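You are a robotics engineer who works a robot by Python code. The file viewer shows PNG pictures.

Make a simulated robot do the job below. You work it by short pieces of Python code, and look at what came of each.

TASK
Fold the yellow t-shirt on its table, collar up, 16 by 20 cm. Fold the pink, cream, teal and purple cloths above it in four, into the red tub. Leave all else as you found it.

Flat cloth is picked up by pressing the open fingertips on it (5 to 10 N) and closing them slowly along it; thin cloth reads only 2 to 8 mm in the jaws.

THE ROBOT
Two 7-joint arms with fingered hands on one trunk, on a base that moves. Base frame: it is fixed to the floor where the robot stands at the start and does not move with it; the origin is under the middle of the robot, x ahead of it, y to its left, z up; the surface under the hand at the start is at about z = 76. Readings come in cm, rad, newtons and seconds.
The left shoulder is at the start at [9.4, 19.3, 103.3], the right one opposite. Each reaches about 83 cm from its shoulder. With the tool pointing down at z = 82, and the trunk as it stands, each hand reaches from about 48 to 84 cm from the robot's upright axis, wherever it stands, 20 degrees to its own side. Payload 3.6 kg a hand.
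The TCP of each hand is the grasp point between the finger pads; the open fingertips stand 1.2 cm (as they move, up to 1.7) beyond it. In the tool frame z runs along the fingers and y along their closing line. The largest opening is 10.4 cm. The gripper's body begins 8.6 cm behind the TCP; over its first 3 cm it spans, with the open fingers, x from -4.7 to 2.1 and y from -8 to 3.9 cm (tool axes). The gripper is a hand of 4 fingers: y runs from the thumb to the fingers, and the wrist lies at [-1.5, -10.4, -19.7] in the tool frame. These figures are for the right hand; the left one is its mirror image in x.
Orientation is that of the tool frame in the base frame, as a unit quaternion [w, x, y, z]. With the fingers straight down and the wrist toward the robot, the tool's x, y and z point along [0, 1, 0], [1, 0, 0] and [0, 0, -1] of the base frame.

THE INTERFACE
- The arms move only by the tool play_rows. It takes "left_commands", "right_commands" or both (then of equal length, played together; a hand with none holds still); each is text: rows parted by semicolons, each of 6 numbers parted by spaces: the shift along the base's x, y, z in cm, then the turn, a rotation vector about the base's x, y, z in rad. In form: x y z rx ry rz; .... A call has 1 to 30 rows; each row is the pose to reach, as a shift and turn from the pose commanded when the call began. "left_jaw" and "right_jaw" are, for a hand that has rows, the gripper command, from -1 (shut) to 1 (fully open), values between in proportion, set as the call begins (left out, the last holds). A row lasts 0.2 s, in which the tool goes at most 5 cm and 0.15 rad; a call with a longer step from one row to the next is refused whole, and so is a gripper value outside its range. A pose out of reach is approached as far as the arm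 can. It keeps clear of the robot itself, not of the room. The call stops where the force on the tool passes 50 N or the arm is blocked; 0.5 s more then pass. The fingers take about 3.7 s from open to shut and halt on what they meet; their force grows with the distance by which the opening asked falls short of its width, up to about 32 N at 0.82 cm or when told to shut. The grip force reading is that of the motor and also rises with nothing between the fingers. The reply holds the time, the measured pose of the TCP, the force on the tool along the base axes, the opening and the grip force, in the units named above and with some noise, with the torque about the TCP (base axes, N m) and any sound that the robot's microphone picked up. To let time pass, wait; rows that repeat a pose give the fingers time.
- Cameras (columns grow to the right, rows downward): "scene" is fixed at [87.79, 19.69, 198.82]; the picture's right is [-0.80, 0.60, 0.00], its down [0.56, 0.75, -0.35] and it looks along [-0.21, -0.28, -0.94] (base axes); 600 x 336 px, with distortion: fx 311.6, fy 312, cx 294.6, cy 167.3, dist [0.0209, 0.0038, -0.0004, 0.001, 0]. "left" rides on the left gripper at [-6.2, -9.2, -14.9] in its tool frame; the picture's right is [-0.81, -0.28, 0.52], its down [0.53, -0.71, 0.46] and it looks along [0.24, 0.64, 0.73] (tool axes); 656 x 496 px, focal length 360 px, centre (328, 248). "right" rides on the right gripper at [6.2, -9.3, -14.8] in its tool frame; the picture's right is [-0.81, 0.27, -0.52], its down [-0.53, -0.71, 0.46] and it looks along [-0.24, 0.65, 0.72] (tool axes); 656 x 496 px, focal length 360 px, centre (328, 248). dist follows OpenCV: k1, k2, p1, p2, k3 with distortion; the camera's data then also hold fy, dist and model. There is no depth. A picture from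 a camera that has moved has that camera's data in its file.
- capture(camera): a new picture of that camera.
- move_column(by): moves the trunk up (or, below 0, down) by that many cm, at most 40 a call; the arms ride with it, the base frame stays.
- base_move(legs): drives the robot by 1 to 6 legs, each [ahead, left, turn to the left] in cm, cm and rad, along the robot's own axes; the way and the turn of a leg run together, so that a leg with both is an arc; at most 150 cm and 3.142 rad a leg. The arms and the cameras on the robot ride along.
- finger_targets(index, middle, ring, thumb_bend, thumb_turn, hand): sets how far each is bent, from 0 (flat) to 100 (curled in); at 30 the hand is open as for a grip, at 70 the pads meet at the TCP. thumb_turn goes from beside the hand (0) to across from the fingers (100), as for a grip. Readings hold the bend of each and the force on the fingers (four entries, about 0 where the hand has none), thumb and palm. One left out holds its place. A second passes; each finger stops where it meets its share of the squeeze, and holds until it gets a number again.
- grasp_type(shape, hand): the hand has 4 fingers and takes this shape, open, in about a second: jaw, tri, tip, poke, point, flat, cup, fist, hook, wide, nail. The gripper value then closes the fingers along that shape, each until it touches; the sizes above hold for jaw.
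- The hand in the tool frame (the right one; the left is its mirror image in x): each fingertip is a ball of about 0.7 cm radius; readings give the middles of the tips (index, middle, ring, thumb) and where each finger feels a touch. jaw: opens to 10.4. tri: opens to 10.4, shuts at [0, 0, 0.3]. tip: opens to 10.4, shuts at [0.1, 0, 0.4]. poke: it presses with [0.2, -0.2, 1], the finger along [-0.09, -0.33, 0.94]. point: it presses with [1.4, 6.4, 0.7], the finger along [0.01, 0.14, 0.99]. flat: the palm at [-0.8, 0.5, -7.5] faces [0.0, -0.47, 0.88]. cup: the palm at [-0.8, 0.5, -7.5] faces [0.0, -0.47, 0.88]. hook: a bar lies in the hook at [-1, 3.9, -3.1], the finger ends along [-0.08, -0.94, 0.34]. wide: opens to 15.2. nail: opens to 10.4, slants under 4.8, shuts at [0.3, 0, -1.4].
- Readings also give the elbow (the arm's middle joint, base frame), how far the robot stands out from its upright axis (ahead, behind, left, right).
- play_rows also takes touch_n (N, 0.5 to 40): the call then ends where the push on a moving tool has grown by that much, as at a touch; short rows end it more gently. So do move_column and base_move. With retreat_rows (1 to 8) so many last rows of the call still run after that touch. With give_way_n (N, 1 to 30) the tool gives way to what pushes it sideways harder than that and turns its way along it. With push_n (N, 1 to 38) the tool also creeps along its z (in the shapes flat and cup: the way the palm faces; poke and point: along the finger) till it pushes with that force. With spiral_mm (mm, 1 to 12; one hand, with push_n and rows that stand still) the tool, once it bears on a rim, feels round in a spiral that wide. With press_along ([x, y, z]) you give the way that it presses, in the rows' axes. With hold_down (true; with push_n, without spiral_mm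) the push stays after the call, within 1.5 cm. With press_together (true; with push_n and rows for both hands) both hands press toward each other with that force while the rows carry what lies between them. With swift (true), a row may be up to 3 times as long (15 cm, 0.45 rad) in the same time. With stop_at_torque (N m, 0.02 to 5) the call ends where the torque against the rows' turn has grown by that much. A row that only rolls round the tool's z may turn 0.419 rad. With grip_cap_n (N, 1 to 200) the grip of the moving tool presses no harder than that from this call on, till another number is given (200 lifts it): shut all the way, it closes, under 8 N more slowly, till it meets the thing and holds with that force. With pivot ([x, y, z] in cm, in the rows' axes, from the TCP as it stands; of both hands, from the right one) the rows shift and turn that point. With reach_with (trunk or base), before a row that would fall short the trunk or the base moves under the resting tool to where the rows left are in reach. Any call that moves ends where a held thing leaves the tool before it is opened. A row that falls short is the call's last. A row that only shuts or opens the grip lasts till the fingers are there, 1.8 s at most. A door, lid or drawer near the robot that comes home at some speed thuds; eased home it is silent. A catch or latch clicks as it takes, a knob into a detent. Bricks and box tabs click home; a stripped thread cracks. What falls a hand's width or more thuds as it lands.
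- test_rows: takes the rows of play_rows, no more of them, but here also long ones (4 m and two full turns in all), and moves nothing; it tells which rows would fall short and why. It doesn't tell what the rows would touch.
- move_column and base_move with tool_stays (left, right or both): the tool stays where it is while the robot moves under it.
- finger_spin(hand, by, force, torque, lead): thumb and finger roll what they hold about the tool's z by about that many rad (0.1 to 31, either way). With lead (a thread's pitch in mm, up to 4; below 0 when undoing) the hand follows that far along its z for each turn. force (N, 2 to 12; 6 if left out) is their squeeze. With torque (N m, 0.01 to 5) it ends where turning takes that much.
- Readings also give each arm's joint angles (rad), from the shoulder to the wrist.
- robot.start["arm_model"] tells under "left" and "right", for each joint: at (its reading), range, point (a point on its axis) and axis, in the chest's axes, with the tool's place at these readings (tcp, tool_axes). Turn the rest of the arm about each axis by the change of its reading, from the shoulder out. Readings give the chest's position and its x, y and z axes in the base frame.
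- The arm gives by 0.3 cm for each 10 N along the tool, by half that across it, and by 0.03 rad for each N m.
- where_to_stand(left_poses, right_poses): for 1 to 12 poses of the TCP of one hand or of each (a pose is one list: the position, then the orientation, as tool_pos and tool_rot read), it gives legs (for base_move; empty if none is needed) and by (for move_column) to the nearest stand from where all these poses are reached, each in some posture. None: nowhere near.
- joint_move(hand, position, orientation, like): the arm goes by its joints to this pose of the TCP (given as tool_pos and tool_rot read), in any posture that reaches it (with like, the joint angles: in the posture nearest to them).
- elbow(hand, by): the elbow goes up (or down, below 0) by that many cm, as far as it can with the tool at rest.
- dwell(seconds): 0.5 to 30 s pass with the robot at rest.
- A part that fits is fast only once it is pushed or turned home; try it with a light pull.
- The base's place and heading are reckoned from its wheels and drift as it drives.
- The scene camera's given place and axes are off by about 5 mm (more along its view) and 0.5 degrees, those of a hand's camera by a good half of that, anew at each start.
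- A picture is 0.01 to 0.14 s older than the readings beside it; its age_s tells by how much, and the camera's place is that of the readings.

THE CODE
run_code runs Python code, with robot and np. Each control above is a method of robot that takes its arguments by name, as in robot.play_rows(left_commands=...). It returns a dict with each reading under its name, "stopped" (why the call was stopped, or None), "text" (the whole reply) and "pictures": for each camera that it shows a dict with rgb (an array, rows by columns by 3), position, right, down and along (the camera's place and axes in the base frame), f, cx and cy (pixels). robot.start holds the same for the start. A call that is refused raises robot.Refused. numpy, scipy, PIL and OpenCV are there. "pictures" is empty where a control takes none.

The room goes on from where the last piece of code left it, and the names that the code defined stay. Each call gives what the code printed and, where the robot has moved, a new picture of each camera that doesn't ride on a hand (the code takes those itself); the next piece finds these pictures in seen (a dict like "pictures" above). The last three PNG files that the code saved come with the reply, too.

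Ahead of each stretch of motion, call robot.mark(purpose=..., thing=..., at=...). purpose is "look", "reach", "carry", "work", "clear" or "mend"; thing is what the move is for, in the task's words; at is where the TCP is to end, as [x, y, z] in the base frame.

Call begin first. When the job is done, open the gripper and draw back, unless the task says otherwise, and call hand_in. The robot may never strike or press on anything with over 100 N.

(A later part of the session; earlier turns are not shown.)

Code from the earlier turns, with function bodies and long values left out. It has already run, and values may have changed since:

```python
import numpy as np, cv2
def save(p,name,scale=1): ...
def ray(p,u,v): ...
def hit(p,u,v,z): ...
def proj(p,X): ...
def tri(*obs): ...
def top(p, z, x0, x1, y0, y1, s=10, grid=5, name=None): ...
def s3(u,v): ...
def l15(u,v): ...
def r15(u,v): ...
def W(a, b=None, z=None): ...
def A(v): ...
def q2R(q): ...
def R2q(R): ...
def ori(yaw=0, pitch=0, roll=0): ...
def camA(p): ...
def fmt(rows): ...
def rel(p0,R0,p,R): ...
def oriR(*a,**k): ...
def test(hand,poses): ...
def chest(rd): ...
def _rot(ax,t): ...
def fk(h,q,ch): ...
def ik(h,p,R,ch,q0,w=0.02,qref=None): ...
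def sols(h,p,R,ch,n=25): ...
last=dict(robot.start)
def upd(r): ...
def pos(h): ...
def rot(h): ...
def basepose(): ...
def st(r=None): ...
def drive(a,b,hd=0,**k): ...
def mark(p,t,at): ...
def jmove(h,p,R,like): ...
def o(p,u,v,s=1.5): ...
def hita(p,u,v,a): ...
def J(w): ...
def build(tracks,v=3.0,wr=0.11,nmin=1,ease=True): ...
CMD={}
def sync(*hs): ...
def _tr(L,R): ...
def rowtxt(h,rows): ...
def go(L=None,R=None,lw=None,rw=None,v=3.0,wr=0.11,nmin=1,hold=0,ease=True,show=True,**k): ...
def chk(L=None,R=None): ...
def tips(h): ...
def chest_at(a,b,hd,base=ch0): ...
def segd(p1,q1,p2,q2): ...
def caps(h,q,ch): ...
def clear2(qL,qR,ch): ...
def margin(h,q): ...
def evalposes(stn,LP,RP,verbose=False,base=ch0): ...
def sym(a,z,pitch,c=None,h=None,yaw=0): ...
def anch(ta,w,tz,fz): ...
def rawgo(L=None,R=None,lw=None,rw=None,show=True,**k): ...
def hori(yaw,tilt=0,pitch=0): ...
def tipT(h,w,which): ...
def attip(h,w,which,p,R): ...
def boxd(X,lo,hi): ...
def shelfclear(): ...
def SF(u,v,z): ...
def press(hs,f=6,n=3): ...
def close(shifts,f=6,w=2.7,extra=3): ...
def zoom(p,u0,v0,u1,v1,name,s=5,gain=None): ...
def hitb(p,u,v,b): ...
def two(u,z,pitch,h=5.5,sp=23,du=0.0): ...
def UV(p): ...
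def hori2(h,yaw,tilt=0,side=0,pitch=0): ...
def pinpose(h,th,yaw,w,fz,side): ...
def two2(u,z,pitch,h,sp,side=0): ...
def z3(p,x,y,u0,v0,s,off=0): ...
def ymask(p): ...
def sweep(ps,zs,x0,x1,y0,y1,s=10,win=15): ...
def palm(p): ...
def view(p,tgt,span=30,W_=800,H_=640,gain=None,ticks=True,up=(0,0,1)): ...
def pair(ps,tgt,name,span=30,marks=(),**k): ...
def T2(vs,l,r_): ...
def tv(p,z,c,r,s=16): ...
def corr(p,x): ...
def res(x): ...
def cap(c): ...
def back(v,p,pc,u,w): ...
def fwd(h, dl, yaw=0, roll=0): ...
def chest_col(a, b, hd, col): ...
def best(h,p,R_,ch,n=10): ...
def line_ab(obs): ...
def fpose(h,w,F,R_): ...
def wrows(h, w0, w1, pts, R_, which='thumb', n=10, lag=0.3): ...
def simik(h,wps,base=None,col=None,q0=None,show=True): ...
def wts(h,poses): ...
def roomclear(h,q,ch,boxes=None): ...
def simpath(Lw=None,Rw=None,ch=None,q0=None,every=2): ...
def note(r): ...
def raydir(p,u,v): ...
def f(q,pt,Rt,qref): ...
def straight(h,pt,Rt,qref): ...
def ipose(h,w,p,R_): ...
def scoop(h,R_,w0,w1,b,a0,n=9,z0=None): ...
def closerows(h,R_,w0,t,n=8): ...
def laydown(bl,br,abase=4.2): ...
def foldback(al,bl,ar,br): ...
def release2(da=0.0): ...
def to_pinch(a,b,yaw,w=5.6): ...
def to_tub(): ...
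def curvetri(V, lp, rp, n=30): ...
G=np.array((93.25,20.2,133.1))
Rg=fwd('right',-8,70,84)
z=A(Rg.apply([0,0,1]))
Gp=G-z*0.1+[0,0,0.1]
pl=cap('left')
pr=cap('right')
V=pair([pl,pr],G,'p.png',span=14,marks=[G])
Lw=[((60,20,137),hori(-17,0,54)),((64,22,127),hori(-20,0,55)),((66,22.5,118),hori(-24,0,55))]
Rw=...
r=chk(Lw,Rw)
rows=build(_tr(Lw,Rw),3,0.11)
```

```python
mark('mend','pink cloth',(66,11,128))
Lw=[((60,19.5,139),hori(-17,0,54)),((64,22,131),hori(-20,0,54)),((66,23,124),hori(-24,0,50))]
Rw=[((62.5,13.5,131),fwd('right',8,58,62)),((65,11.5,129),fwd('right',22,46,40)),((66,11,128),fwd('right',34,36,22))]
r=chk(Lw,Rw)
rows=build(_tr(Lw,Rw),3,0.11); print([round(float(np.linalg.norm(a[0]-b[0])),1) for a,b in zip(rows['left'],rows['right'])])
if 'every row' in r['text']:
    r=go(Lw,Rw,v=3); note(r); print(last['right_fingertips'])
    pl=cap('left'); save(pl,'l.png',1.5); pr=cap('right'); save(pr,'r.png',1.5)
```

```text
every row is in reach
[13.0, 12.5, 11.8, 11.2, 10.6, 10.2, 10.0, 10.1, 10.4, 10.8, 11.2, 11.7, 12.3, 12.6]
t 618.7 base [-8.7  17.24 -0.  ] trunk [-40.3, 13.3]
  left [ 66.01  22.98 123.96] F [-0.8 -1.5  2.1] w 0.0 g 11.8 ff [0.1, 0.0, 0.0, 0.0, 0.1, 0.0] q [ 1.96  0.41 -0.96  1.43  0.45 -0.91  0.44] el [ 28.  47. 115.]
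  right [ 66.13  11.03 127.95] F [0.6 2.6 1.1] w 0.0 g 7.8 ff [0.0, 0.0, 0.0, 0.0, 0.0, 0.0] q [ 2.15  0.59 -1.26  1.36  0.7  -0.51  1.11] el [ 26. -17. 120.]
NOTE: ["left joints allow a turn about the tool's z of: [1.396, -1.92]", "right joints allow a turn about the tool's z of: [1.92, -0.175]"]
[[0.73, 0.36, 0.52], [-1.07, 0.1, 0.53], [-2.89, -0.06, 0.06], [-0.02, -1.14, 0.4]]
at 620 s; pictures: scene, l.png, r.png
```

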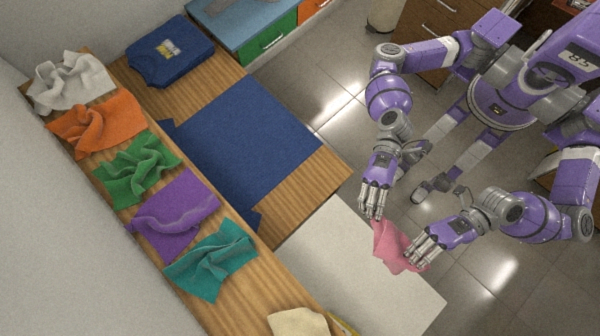

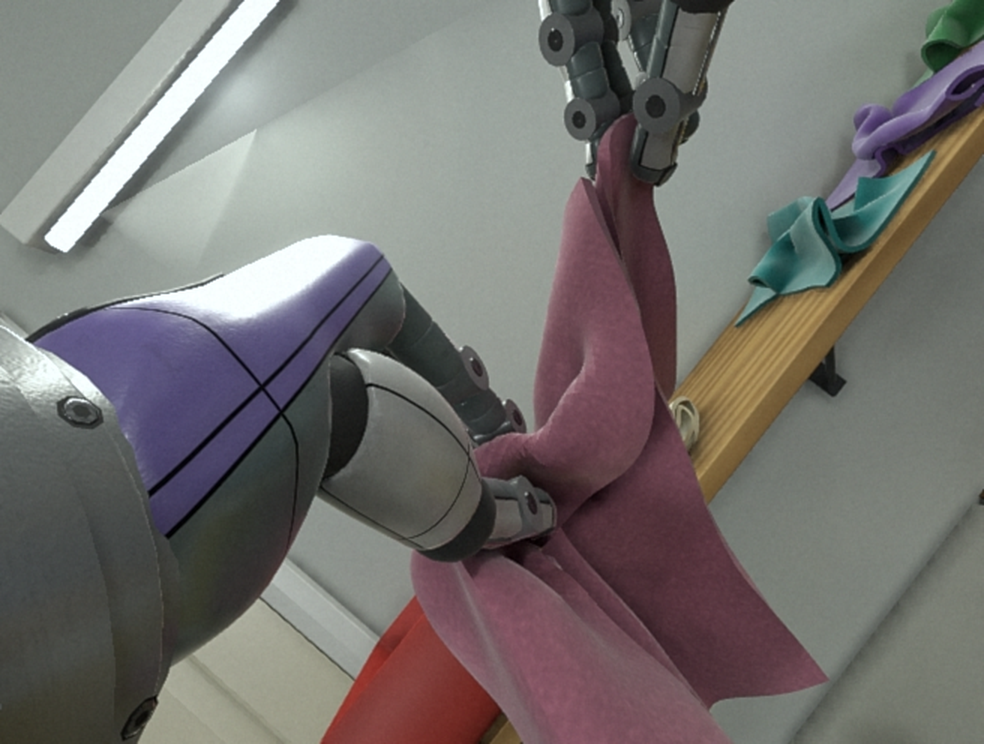

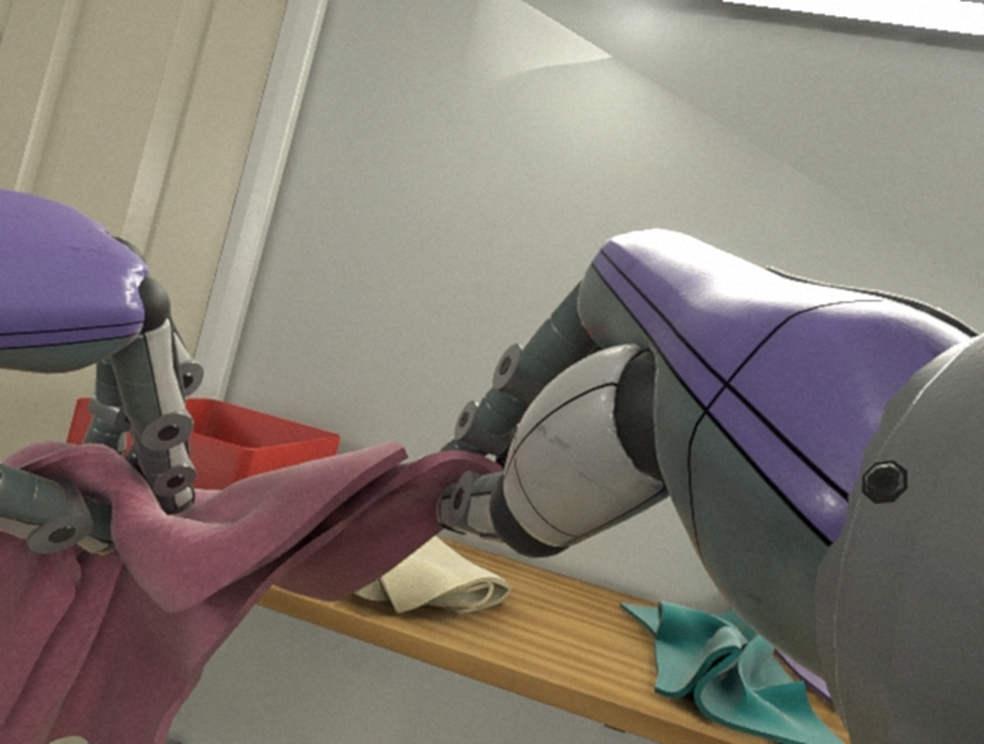

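```python
mark('clear','pink cloth',(62,27,118))
r=go([((66,21.5,121.5),hori(-24,0,42)),((65.5,21,119.5),hori(-24,0,34))],None,lw=4.5,v=0.8,wr=0.06,nmin=9,show=False)
r=go([((62,25,120),hori(-28,0,38)),((60,28,117),fwd('left',42,-40,18))],None,v=2.5); note(r)
pl=cap('left'); save(pl,'l.png',1.5); pr=cap('right'); save(pr,'r.png',1.5); ps=cap('scene'); zoom(ps,310,170,490,320,'z.png',s=5)
```

```text
t 624.8 base [-8.7  17.24 -0.  ] trunk [-40.3, 13.3]
  left [ 60.05  28.03 116.97] F [-0.3  0.1  0.8] w 4.32 g 0.1 ff [0.1, 0.0, 0.1, 0.0, 0.0, 0.0] q [ 1.62  0.71 -0.74  1.68  0.88 -0.69  0.56] el [ 22.  55. 108.]
  right [ 66.05  10.95 127.97] F [-0.1  1.   0.7] w 0.0 g 8.0 ff [0.1, 0.0, 0.0, 0.1, 0.1, 0.0] q [ 2.14  0.59 -1.26  1.36  0.7  -0.51  1.11] el [ 26. -17. 120.]
NOTE: ["left joints allow a turn about the tool's z of: [0.175, -2.967]"]
at 627 s; pictures: scene, l.png, r.png, z.png
```

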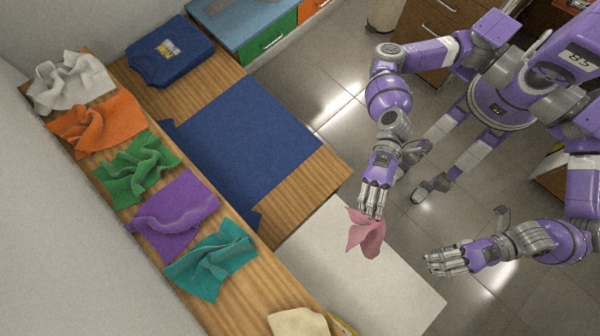

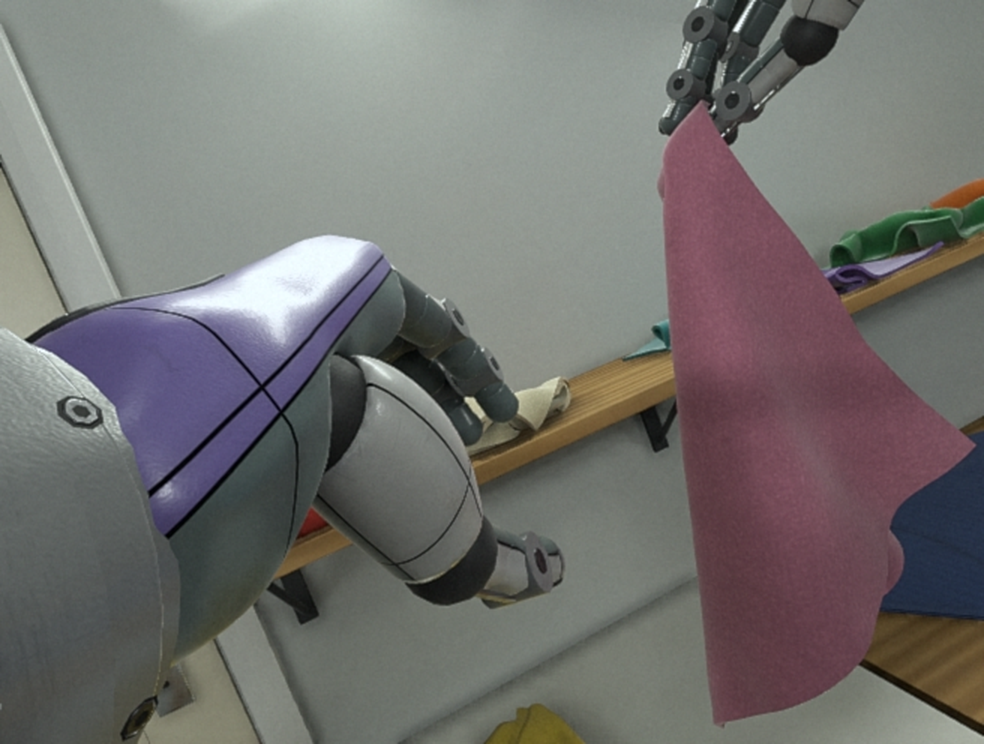

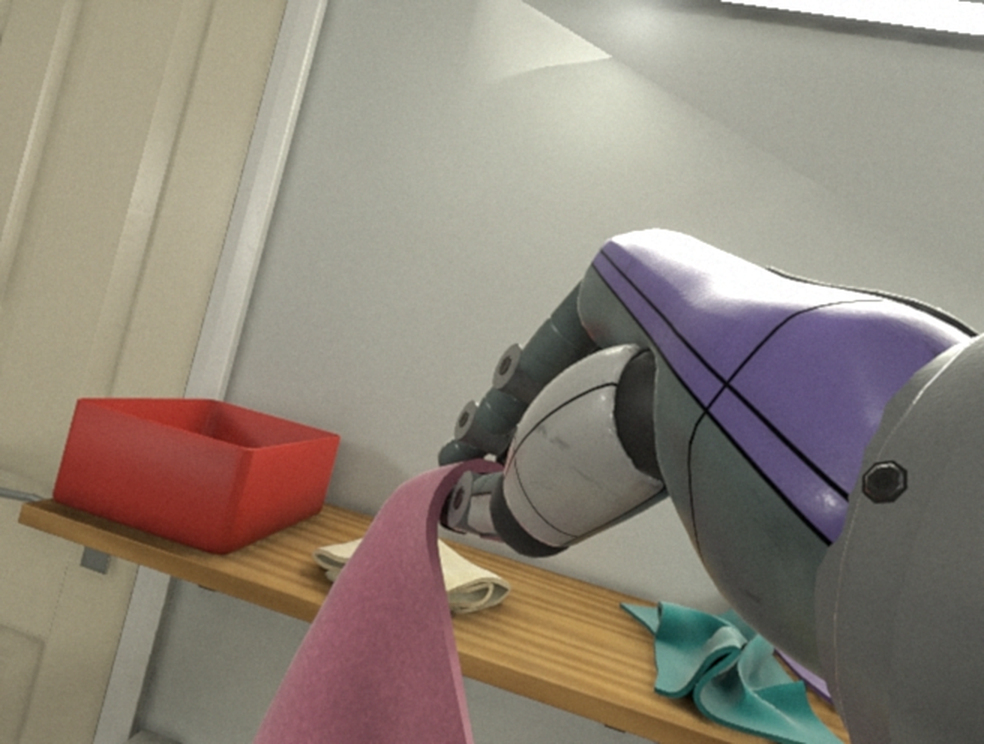

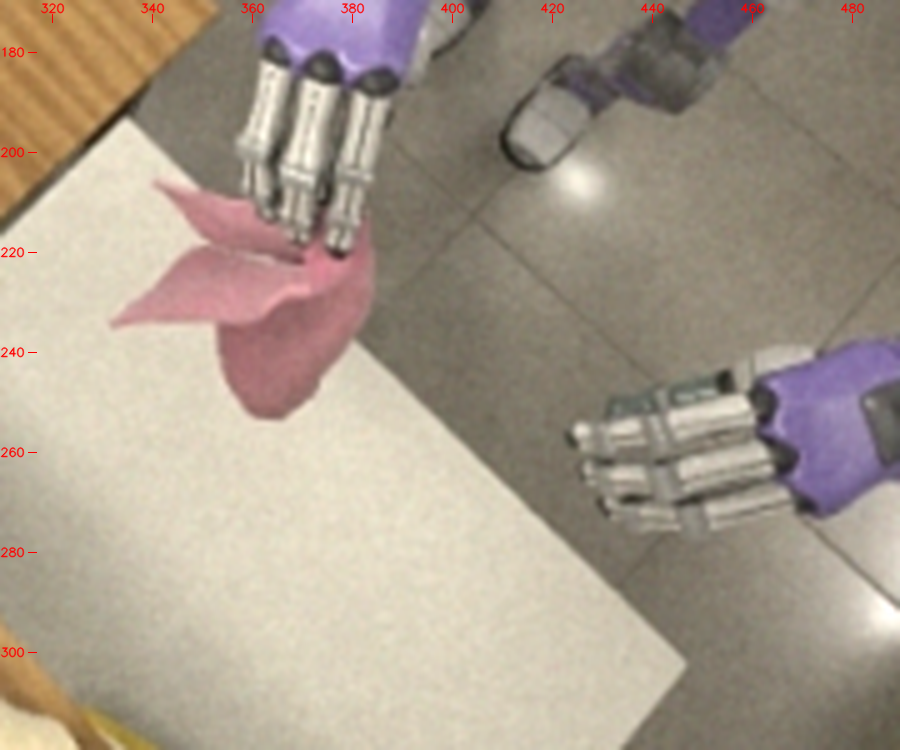

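```python
print(tri((pl,975/1.5,445/1.5),(ps,341,206.5)))
Rw=[((65,13,126),fwd('right',56,14,10)),((64,15,123),fwd('right',74,-18,0))]
Lw=[((56,29,113),fwd('left',40,-36,45)),((52,28,108),fwd('left',36,-32,70))]
r=chk(Lw,Rw); simpath(Lw,Rw,every=2)
```

```text
(array([ 64.2,   2.7, 106.2]), [0.53, 0.53])
every row is in reach
left [ 60.  28. 117.] [ 1.59  0.71 -0.71  1.72  0.81 -0.72  0.64] 0.0 0.0 (26.9, 'shelf', 3)
left [ 58.  29. 115.] [ 1.46  0.67 -0.61  1.87  0.54 -0.9   0.96] 0.0 0.0 (28.4, 'shelf', 3)
left [ 56.  29. 113.] [ 1.36  0.61 -0.55  2.    0.33 -1.13  1.22] 0.0 0.0 (30.3, 'shelf', 3)
left [ 54.  29. 111.] [ 1.26  0.53 -0.53  2.1   0.14 -1.32  1.43] 0.0 0.0 (32.0, 'white', 3)
left [ 52.  28. 109.] [ 1.19  0.43 -0.54  2.16 -0.02 -1.49  1.59] 0.0 0.0 (29.7, 'white', 3)
left [ 52.  28. 108.] [ 1.18  0.41 -0.54  2.17 -0.05 -1.52  1.62] 0.0 0.0 (29.2, 'white', 3)
right [ 66.  11. 128.] [ 2.17  0.58 -1.27  1.37  0.71 -0.57  1.1 ] 0.0 0.0 (25.9, 'shelf', 3)
right [ 65.  12. 127.] [ 2.26  0.5  -1.33  1.34  0.79 -0.8   1.05] 0.0 0.0 (26.0, 'shelf', 3)
right [ 65.  13. 126.] [ 2.35  0.38 -1.39  1.24  0.86 -1.02  0.98] 0.0 0.0 (26.0, 'shelf', 3)
right [ 65.  14. 125.] [ 2.4   0.22 -1.43  1.06  0.9  -1.25  1.02] 0.0 0.0 (25.8, 'shelf', 3)
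right [ 64.  15. 123.] [ 2.43  0.02 -1.45  0.76  0.94 -1.39  1.  ] 0.0 0.0 (25.6, 'shelf', 3)
right [ 64.  15. 123.] [ 2.43 -0.04 -1.45  0.65  0.95 -1.41  0.98] 0.0 0.0 (25.5, 'shelf', 3)
at 630 s; pictures: scene
```

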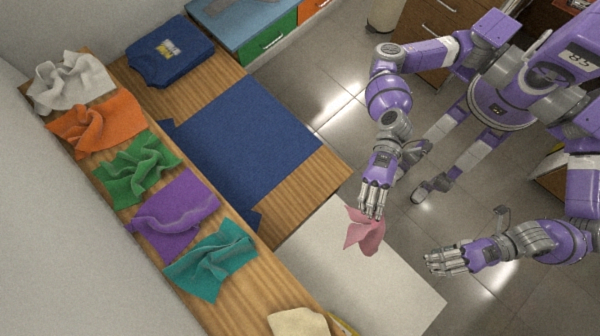

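```python
mark('reach','pink cloth',(54,29,106))
Lw=[((57,29,112),fwd('left',35,-39,42)),((54,29,106),fwd('left',28,-38,66))]
r=go(Lw,Rw,v=3,lw=4.0); note(r); print(last['right_fingertips'])
pl=cap('left'); save(pl,'l.png',1.5); pr=cap('right'); save(pr,'r.png',1.5); ps=cap('scene'); zoom(ps,310,170,490,320,'z.png',s=5)
```

```text
t 633.2 base [-8.7  17.24 -0.  ] trunk [-40.3, 13.3]
  left [ 54.07  29.07 105.98] F [-0.5 -0.4  0.4] w 3.97 g 0.0 ff [0.1, 0.0, 0.0, 0.0, 0.0, 0.0] q [ 0.98  0.41 -0.38  2.1  -0.02 -1.08  1.49] el [14. 48. 93.]
  right [ 64.02  15.02 123.  ] F [-0.1  0.   0.3] w 0.0 g 8.1 ff [0.0, 0.0, 0.1, 0.0, 0.1, 0.0] q [ 2.44 -0.05 -1.47  0.64  0.97 -1.41  0.97] el [ 27.   2. 129.]
NOTE: ["left joints allow a turn about the tool's z of: [5.934, -1.396]", "right joints allow a turn about the tool's z of: [0.175, -1.047]"]
[[0.69, 0.45, 0.42], [-1.07, 0.1, 0.53], [-2.89, -0.06, 0.06], [-0.12, -1.12, 0.41]]
at 634 s; pictures: scene, l.png, r.png, z.png
```

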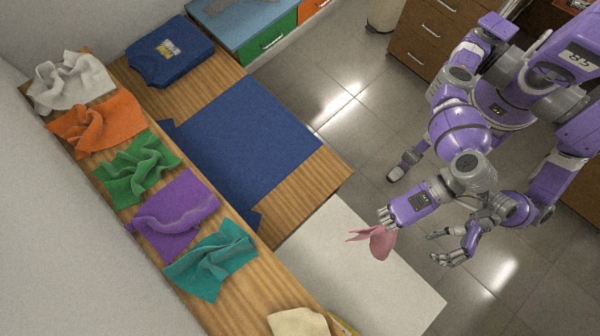

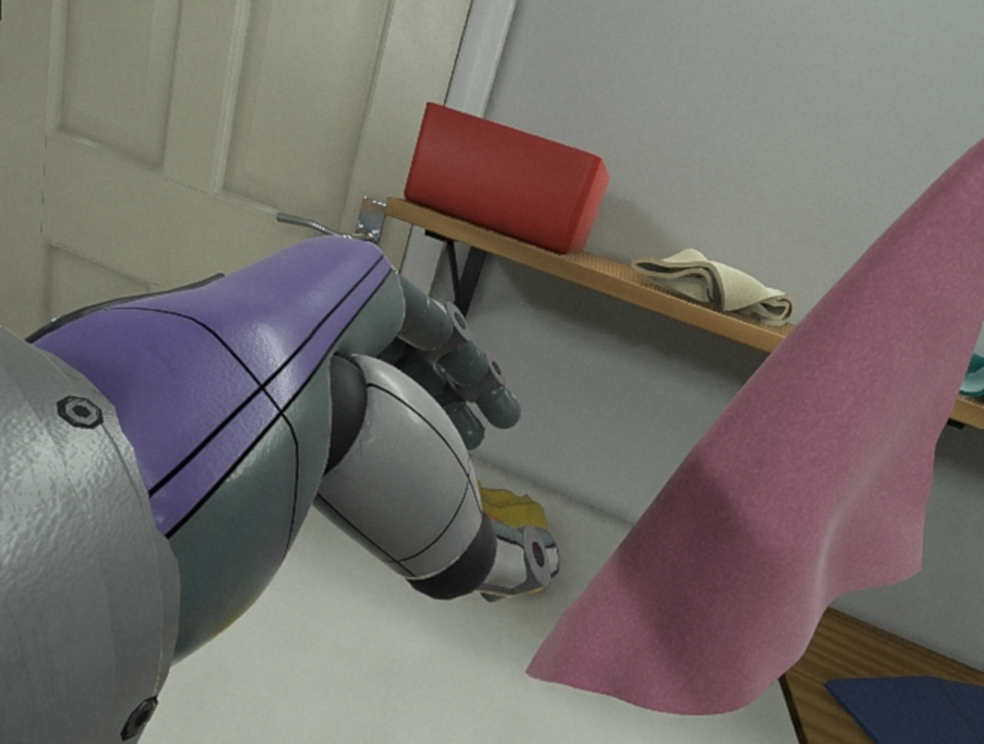

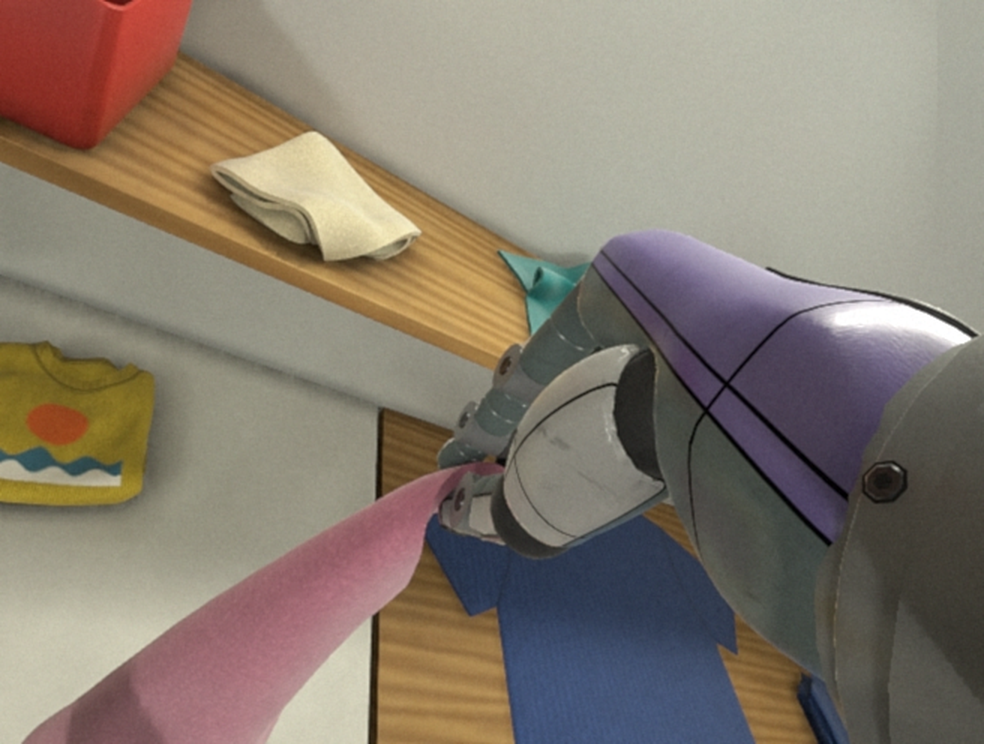

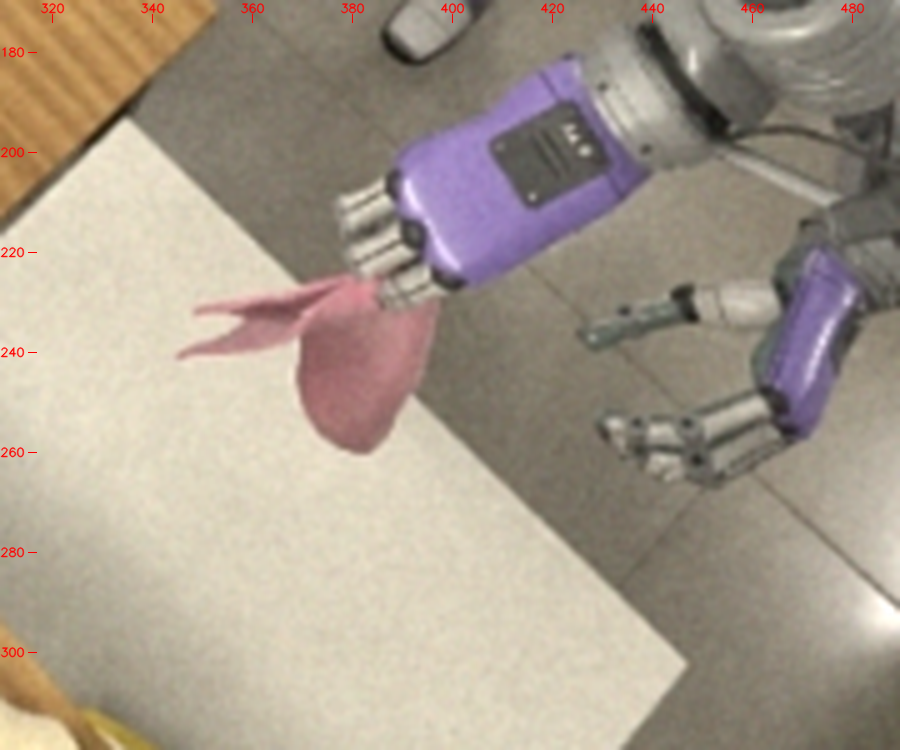

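```python
Rw=[((64,15,124),fwd('right',50,-32,10)),((64,14,125),fwd('right',30,-46,22))]
r=chk(None,Rw); q=simpath(None,Rw,every=2)
Lw=[((50,19,104),fwd('left',22,-28,82)),((57,15,102),fwd('left',22,-28,85))]
simpath(Lw,None,every=2)
```

```text
right hand would fall short: row 2 (row 2: the arm would meet the robot's body; short by 0.7 cm and 0.262 rad; no clear posture reaches the last pose from here; it does with the base 10.0 cm ahead and 0.0 to the left; it does with the tool turned by [0.314, 0.0, 0.419] rad about the base axes; with reach_with the robot looks for a place from which the rows are in reach)
right [ 64.  15. 123.] [ 2.44 -0.03 -1.49  0.7   0.93 -1.42  1.04] 0.0 0.0 (25.6, 'shelf', 3)
right [ 64.  15. 123.] [ 2.44 -0.04 -1.58  0.81  0.79 -1.49  1.29] 0.0 0.0 (26.0, 'shelf', 3)
right [ 64.  15. 124.] [ 2.43 -0.11 -1.67  0.79  0.66 -1.58  1.5 ] 0.0 0.0 (26.4, 'shelf', 3)
right [ 64.  15. 124.] [ 2.4  -0.24 -1.77  0.63  0.54 -1.64  1.64] 0.0 0.0 (26.6, 'shelf', 3)
right [ 64.  14. 125.] [ 2.29 -0.4  -1.7   0.33  0.26 -1.63  1.71] 0.1 0.03 (26.9, 'shelf', 3)
right [ 64.  14. 125.] [ 2.23 -0.4  -1.59  0.34  0.02 -1.67  1.77] 0.4 0.09 (27.2, 'shelf', 3)
left [ 53.  28. 106.] [ 0.95  0.35 -0.4   2.14 -0.1  -1.13  1.53] 0.0 0.0 (26.7, 'white', 3)
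left [ 50.  23. 105.] [ 0.89  0.13 -0.51  2.17 -0.43 -1.29  1.67] 0.0 0.0 (26.1, 'white', 3)
left [ 50.  18. 104.] [ 0.88 -0.06 -0.61  2.05 -0.69 -1.35  1.83] 0.0 0.0 (24.8, 'white', 3)
left [ 55.  15. 102.] [ 0.99 -0.14 -0.59  1.79 -0.71 -1.26  1.94] 0.0 0.0 (22.9, 'white', 3)
left [ 57.  15. 102.] [ 1.02 -0.15 -0.57  1.71 -0.7  -1.23  1.97] 0.0 0.0 (22.5, 'white', 3)
at 634 s; pictures: scene
```

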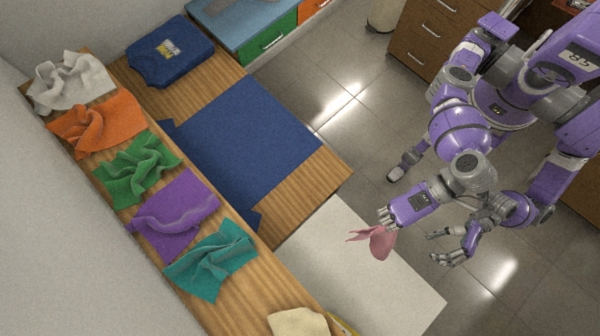

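```python
for P,yaw,roll in (((63,9,121),-42,22),((62,11,120),-42,22),((62,11,120),-42,10),((63,10,118),-45,22),((62,12,122),-36,22)):
    Rw=[((np.array(P)+CMD['right'][0])/2,fwd('right',52,(yaw-18)/2,roll/2)),(P,fwd('right',30,yaw,roll))]
    print(P,yaw,roll); r=chk(None,Rw); q=simpath(None,Rw,every=50)
for P,yaw in (((55,10,99),-35),((55,10,99),-25),((55,10,99),-45)):
    Rl=fwd('left',22,yaw,85); z=A(Rl.apply([0,0,1]))
    Lw=[(np.array(P)-7*z,Rl),(P,Rl)]; print(P,yaw); chk(Lw,None); simpath(Lw,None,every=50)
```

```text
(63, 9, 121) -42 22
every row is in reach
right [ 64.  15. 123.] [ 2.44 -0.02 -1.49  0.72  0.93 -1.42  1.05] 0.0 0.0 (25.6, 'shelf', 3)
right [ 63.   9. 121.] [ 2.3  -0.12 -1.89  0.84  0.35 -1.87  1.97] 0.0 0.0 (26.1, 'shelf', 3)
(62, 11, 120) -42 22
every row is in reach
right [ 64.  15. 123.] [ 2.44 -0.02 -1.49  0.72  0.93 -1.42  1.05] 0.0 0.0 (25.6, 'shelf', 3)
right [ 62.  11. 120.] [ 2.29 -0.17 -1.89  0.83  0.35 -1.91  1.98] 0.0 0.0 (26.7, 'shelf', 3)
(62, 11, 120) -42 10
every row is in reach
right [ 64.  15. 123.] [ 2.44 -0.01 -1.49  0.73  0.93 -1.42  1.05] 0.0 0.0 (25.6, 'shelf', 3)
right [ 62.  11. 120.] [ 2.32 -0.07 -1.91  1.03  0.34 -1.88  1.85] 0.0 0.0 (26.7, 'shelf', 3)
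(63, 10, 118) -45 22
every row is in reach
right [ 64.  15. 123.] [ 2.44 -0.02 -1.49  0.72  0.93 -1.42  1.06] 0.0 0.0 (25.5, 'shelf', 3)
right [ 63.  10. 118.] [ 2.22 -0.23 -1.92  0.66  0.35 -1.86  1.99] 0.0 0.0 (25.2, 'shelf', 3)
(62, 12, 122) -36 22
every row is in reach
right [ 64.  15. 123.] [ 2.44 -0.01 -1.49  0.73  0.93 -1.42  1.06] 0.0 0.0 (25.6, 'shelf', 3)
right [ 62.  12. 122.] [ 2.34 -0.1  -1.85  0.98  0.34 -1.88  1.98] 0.0 0.0 (27.4, 'shelf', 3)
(55, 10, 99) -35
every row is in reach
left [ 53.  27. 106.] [ 0.96  0.35 -0.4   2.13 -0.09 -1.13  1.52] 0.0 0.0 (26.6, 'white', 3)
left [55. 10. 99.] [ 0.96 -0.17 -0.64  1.68 -0.7  -1.13  2.  ] 0.0 0.0 (19.5, 'white', 3)
(55, 10, 99) -25
every row is in reach
left [ 53.  27. 106.] [ 0.96  0.35 -0.41  2.13 -0.1  -1.13  1.53] 0.0 0.0 (26.6, 'white', 3)
left [55. 10. 99.] [ 0.98 -0.25 -0.68  1.58 -0.9  -1.26  2.14] 0.0 0.0 (19.6, 'white', 3)
(55, 10, 99) -45
every row is in reach
left [ 53.  27. 106.] [ 0.96  0.37 -0.4   2.12 -0.05 -1.11  1.52] 0.0 0.0 (26.5, 'white', 3)
left [55. 10. 99.] [ 0.95 -0.09 -0.6   1.74 -0.46 -1.02  1.84] 0.0 0.0 (19.5, 'white', 3)
at 634 s; pictures: scene
```

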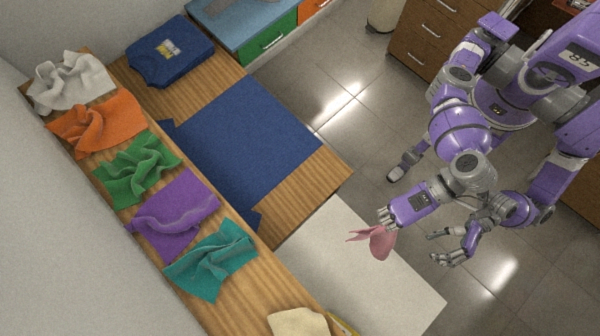

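```python
P=(63,9.5,122)
Rw=[((np.array(P)+CMD['right'][0])/2,fwd('right',52,-30,10)),(P,fwd('right',30,-41,20))]
Lw=[((52,27,102),fwd('left',26,-36,74)),((50,23,99),fwd('left',22,-35,82))]
r=chk(Lw,Rw)
if 'every row' in r['text']:
    r=go(Lw,Rw,v=3); note(r); print(last['right_fingertips'])
    pl=cap('left'); save(pl,'l.png',1.5); pr=cap('right'); save(pr,'r.png',1.5); ps=cap('scene'); zoom(ps,310,150,490,300,'z.png',s=5)
```

```text
every row is in reach
t 636.8 base [-8.7  17.24 -0.  ] trunk [-40.3, 13.3]
  left [50.05 22.97 98.92] F [-0.8  0.2  0.5] w 3.97 g 0.1 ff [0.0, 0.1, 0.0, 0.0, 0.0, 0.0] q [ 0.79  0.22 -0.56  2.12 -0.46 -1.16  1.91] el [10. 42. 88.]
  right [ 63.08   9.52 121.9 ] F [0.7 0.5 0.3] w 0.0 g 7.9 ff [0.1, 0.0, 0.1, 0.1, 0.1, 0.0] q [ 2.26 -0.1  -1.74  0.87  0.17 -1.87  1.86] el [ 29.   4. 122.]
NOTE: ["left joints allow a turn about the tool's z of: [5.76, -1.571]", "right joints allow a turn about the tool's z of: [0.175, -2.967]"]
[[0.69, 0.45, 0.42], [-1.07, 0.1, 0.53], [-2.89, -0.06, 0.06], [-0.08, -1.1, 0.39]]
at 639 s; pictures: scene, l.png, r.png, z.png
```

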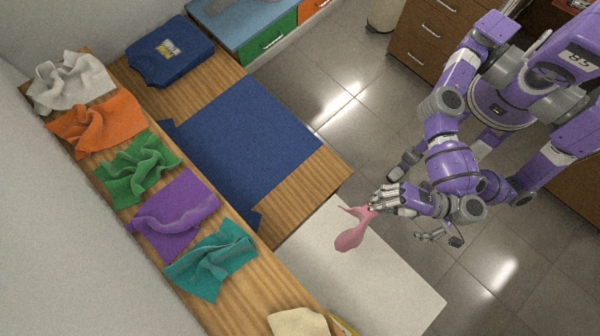

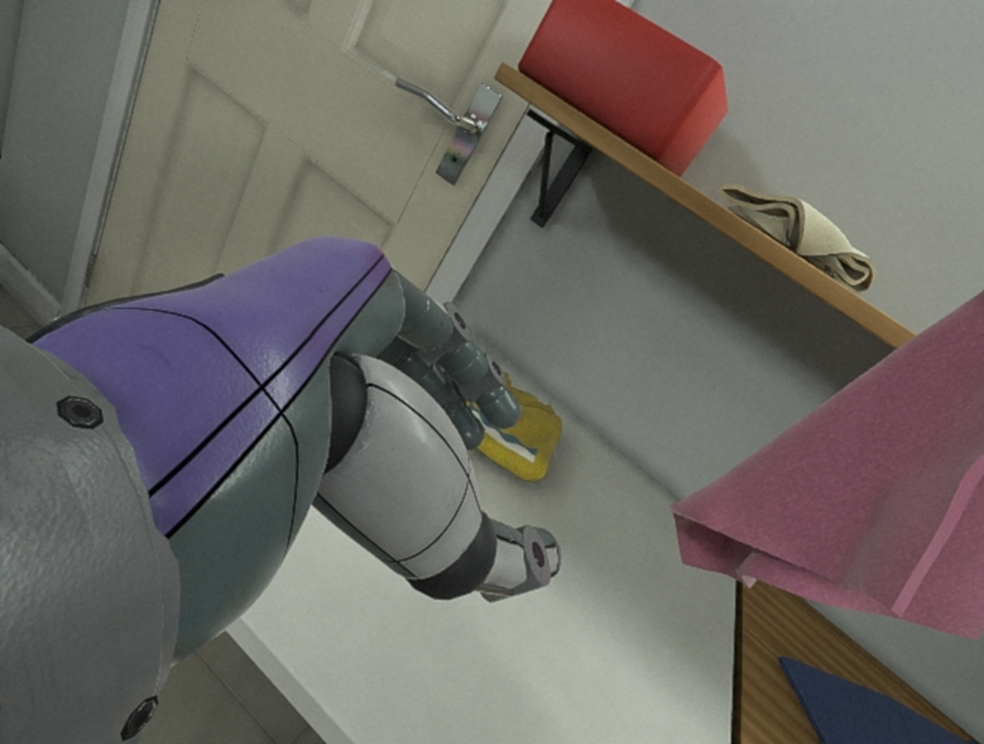

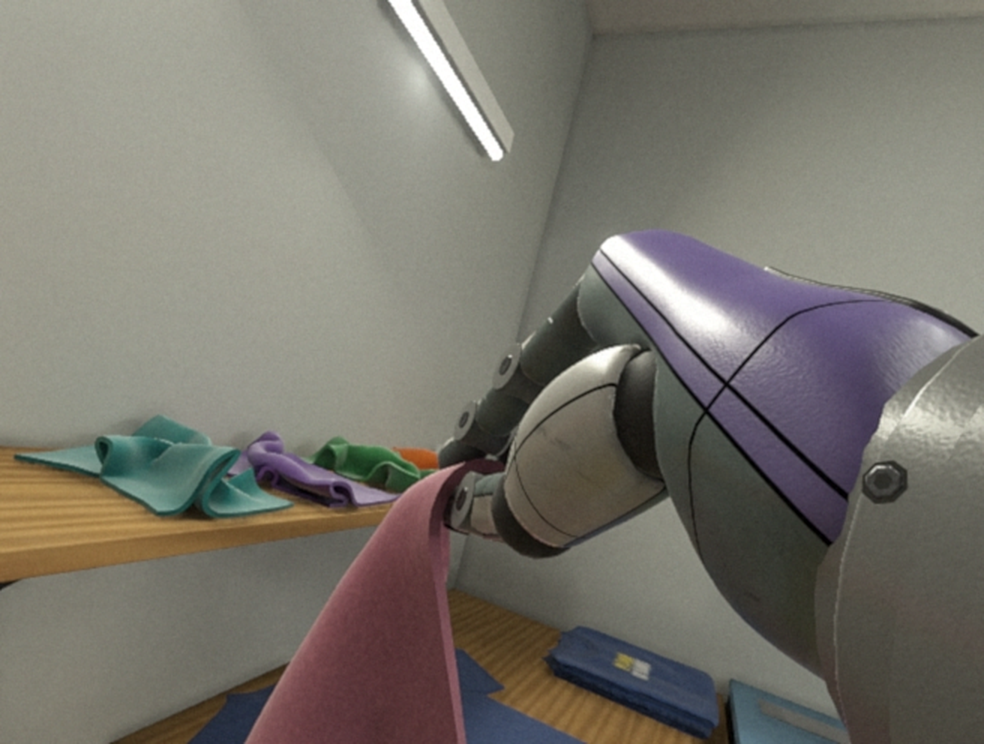

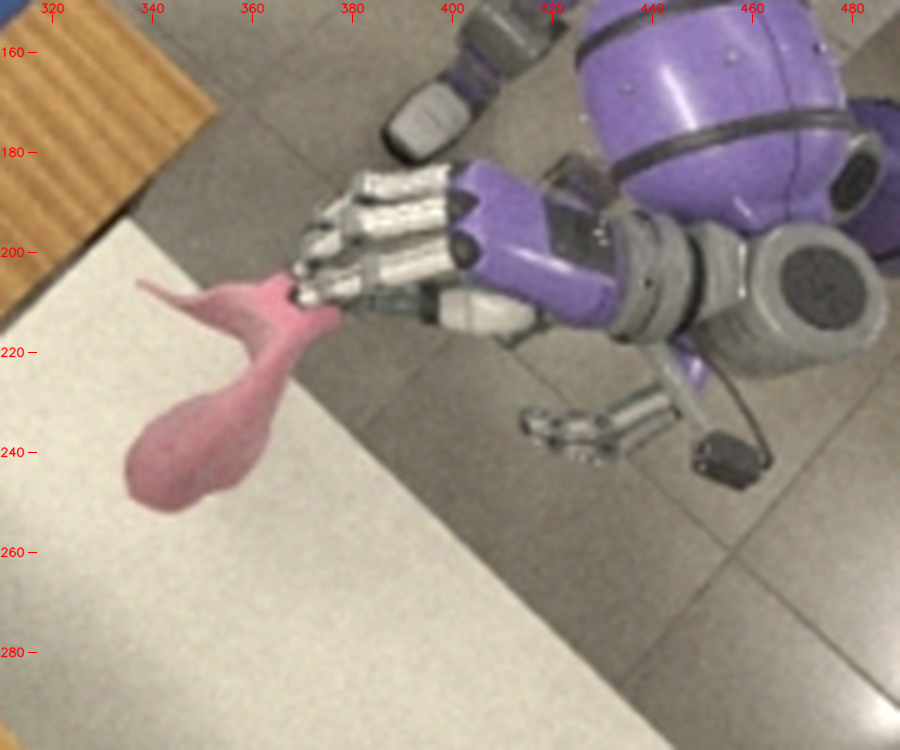

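```python
print(tri((pl,899/1.5,615/1.5),(ps,377.5,214.5)), pl['position'])
for z in (98,99,100,101): print(z,hit(pl,899/1.5,615/1.5,z).round(1),proj(ps,hit(pl,899/1.5,615/1.5,z)).round(1))
zoom(ps,350,190,410,235,'z.png',s=14)
zoom(pl,500,250,656,440,'z2.png',s=4)
```

```text
(array([ 56. ,  10.9, 101.8]), [1.76, 1.76]) [ 34.1640478   21.71876793 109.00257583]
98 [67.4  2.2 98. ] [329.4 216.1]
99 [64.4  4.  99. ] [340.2 213.1]
100 [ 61.4   5.7 100. ] [351.2 210. ]
101 [ 58.4   7.5 101. ] [362.3 206.9]
at 639 s; pictures: z.png, z2.png
```

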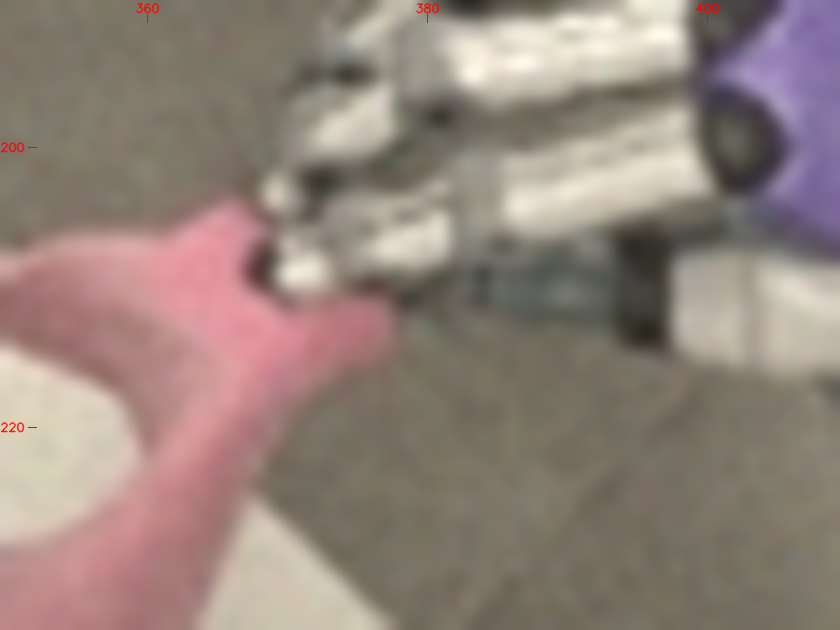

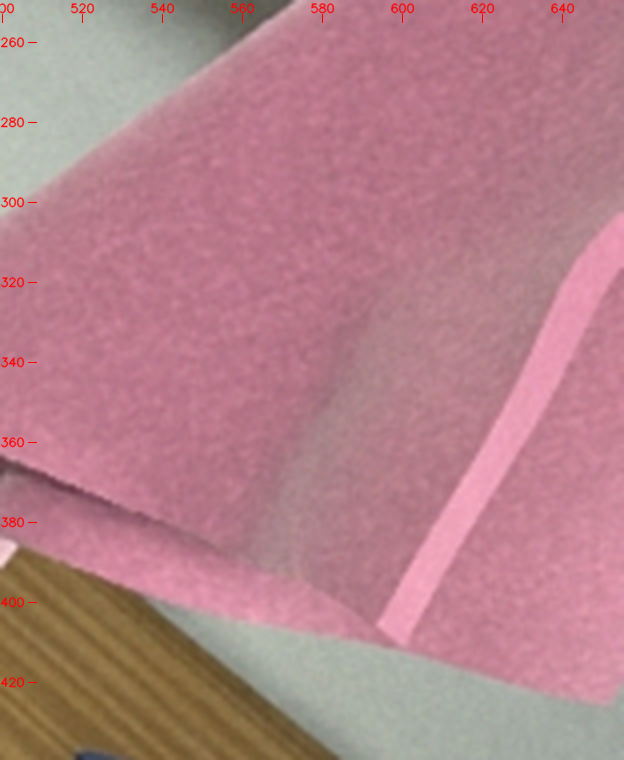

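```python
Rl=fwd('left',18,-38,85)
Lw=[((51,13.5,101.5),Rl)]
r=chk(Lw,None)
if 'every row' in r['text']:
    r=go(Lw,None,v=2.5); note(r)
    p2=cap('left'); save(p2,'l.png',1.5); V=pair([pl,p2],(58.5,7.5,102),'p.png',span=16)
```

```text
every row is in reach
t 641.2 base [-8.7  17.24 -0.  ] trunk [-40.3, 13.3]
  left [ 51.06  13.42 101.54] F [-0.8  0.1  0.9] w 3.97 g 0.0 ff [0.1, 0.0, 0.0, 0.0, 0.0, 0.0] q [ 1.04  0.15 -0.85  1.96 -0.52 -1.31  2.19] el [16. 39. 91.]
  right [ 63.07   9.53 121.95] F [0.2 0.4 0.3] w 0.0 g 8.0 ff [0.0, 0.0, 0.1, 0.0, 0.0, 0.0] q [ 2.26 -0.1  -1.74  0.87  0.18 -1.87  1.86] el [ 29.   4. 122.]
NOTE: ["left joints allow a turn about the tool's z of: [4.014, -0.349]"]
at 641 s; pictures: scene, l.png, p.png
```

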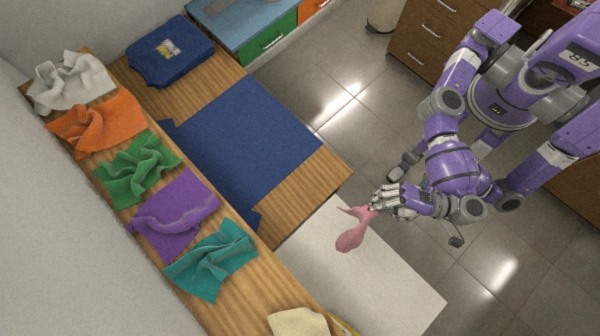

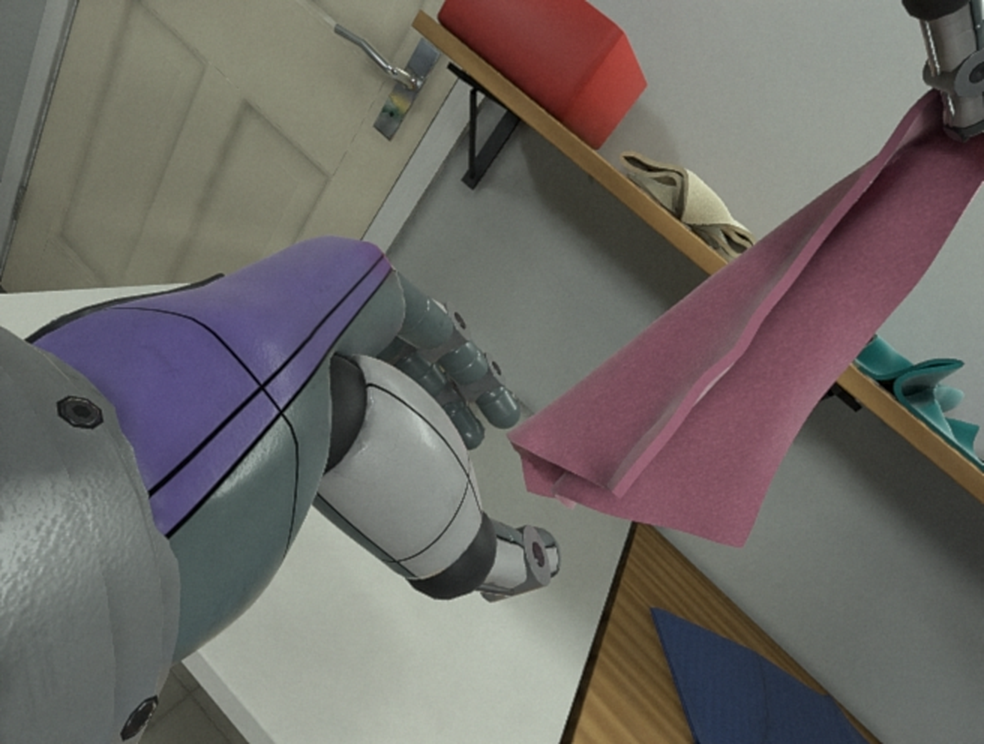

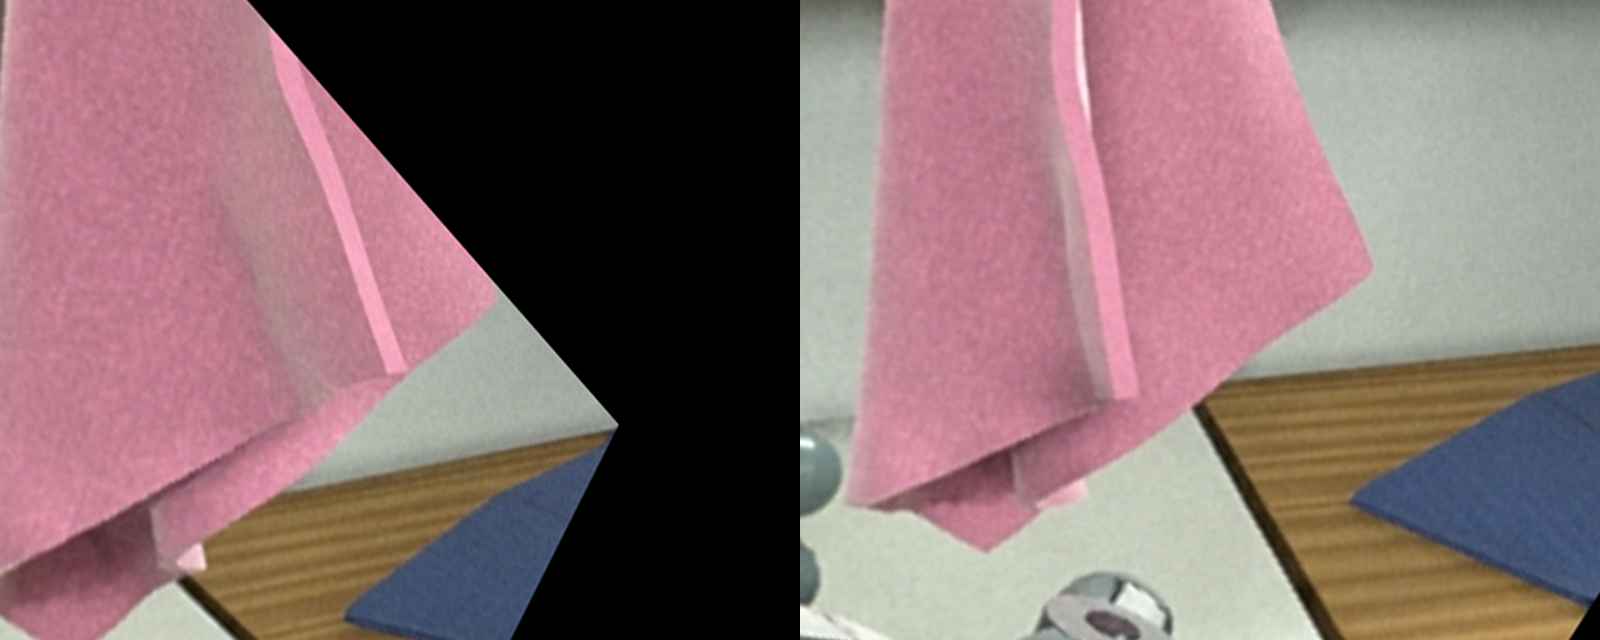

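```python
print(T2(V,(397,372),(1126,397)), p2['position'].round(1))
e1=curvetri(V,[(375,310),(350,230),(320,140),(290,70)],[(1126,397),(1118,330),(1105,250),(1092,190),(1078,130),(1068,60),(1064,0)])
e2=curvetri(V,[(360,380),(335,393),(300,413),(240,447),(160,490)],[(1113,398),(1096,403),(1050,422),(1000,444),(950,468),(900,492),(860,505)])
print('far corner',T2(V,(497,299),(1374,268)))
```

```text
(array([ 54.8,   9.7, 102.2]), [0.01, 0.01]) [ 34.9  13.5 111.2]
(375, 310) [1118.  331.] (array([ 55.6,   9.7, 103.1]), [0.0, 0.0])
(350, 230) [1104.  247.] (array([ 56.4,   9.8, 104.4]), [0.0, 0.0])
(320, 140) [1083.  152.] (array([ 57.1,  10. , 105.9]), [0.0, 0.0])
(290, 70) [1070.   77.] (array([ 58.2,  10. , 107. ]), [0.01, 0.01])
(360, 380) [1094.  404.] (array([ 55.2,  10.2, 102. ]), [0.02, 0.02])
(335, 393) [1093.  404.] (array([ 56.4,  10.1, 101.4]), [0.02, 0.02])
(300, 413) [1100.  402.] (array([ 59. ,   9.5, 100.2]), [0.01, 0.01])
(240, 447) [1113.  398.] (array([65.2,  8.1, 97.4]), [0.0, 0.0])
(160, 490) [992. 448.] (array([61.6, 11.5, 98.2]), [0.0, 0.0])
far corner (array([ 63.9,   1.6, 100.8]), [0.11, 0.11])
at 641 s; pictures: none, as the robot has not moved
```

```python
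G=np.array((56.85,10.15,102.8))
Rl=fwd('left',24,-18,87)
Lw=[((52.3,10.2,103.3),fwd('left',22,-24,86)),(G,Rl)]
r=chk(Lw,None); simpath(Lw,None,every=4)
if 'every row' in r['text']:
    mark('mend','pink cloth',G)
    r=go(Lw,None,v=1.6,wr=0.09); note(r)
    p3=cap('left'); V=pair([p2,p3],G,'p.png',span=14,marks=[G]); print(tips('left').round(1))
```

```text
every row is in reach
left [ 51.  13. 102.] [ 1.05  0.1  -0.86  1.94 -0.55 -1.35  2.18] 0.0 0.0 (22.8, 'white', 3)
left [ 55.  10. 103.] [ 1.23 -0.19 -0.84  1.53 -0.73 -1.58  2.26] 0.0 0.0 (23.6, 'white', 3)
left [ 57.  10. 103.] [ 1.26 -0.22 -0.82  1.45 -0.73 -1.56  2.29] 0.0 0.0 (23.4, 'white', 3)
t 643.3 base [-8.7  17.24 -0.  ] trunk [-40.3, 13.3]
  left [ 56.91  10.11 102.81] F [-0.9  0.3  0.7] w 3.97 g 0.0 ff [0.0, 0.0, 0.0, 0.0, 0.1, 0.0] q [ 1.42 -0.1  -1.03  1.44 -0.5  -1.68  2.46] el [ 24.  31. 100.]
  right [ 63.09   9.54 121.91] F [0.7 0.5 0.3] w 0.0 g 8.4 ff [0.1, 0.0, 0.1, 0.0, 0.0, 0.1] q [ 2.25 -0.1  -1.74  0.87  0.18 -1.87  1.86] el [ 29.   4. 122.]
NOTE: ["left joints allow a turn about the tool's z of: [3.316, -0.698]"]
[[ 58.4  12.5 103.3]
 [ 57.8  12.7 101.7]
 [ 56.8  13.3 100.4]
 [ 56.3   7.4 102.5]]
at 643 s; pictures: scene, p.png
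```

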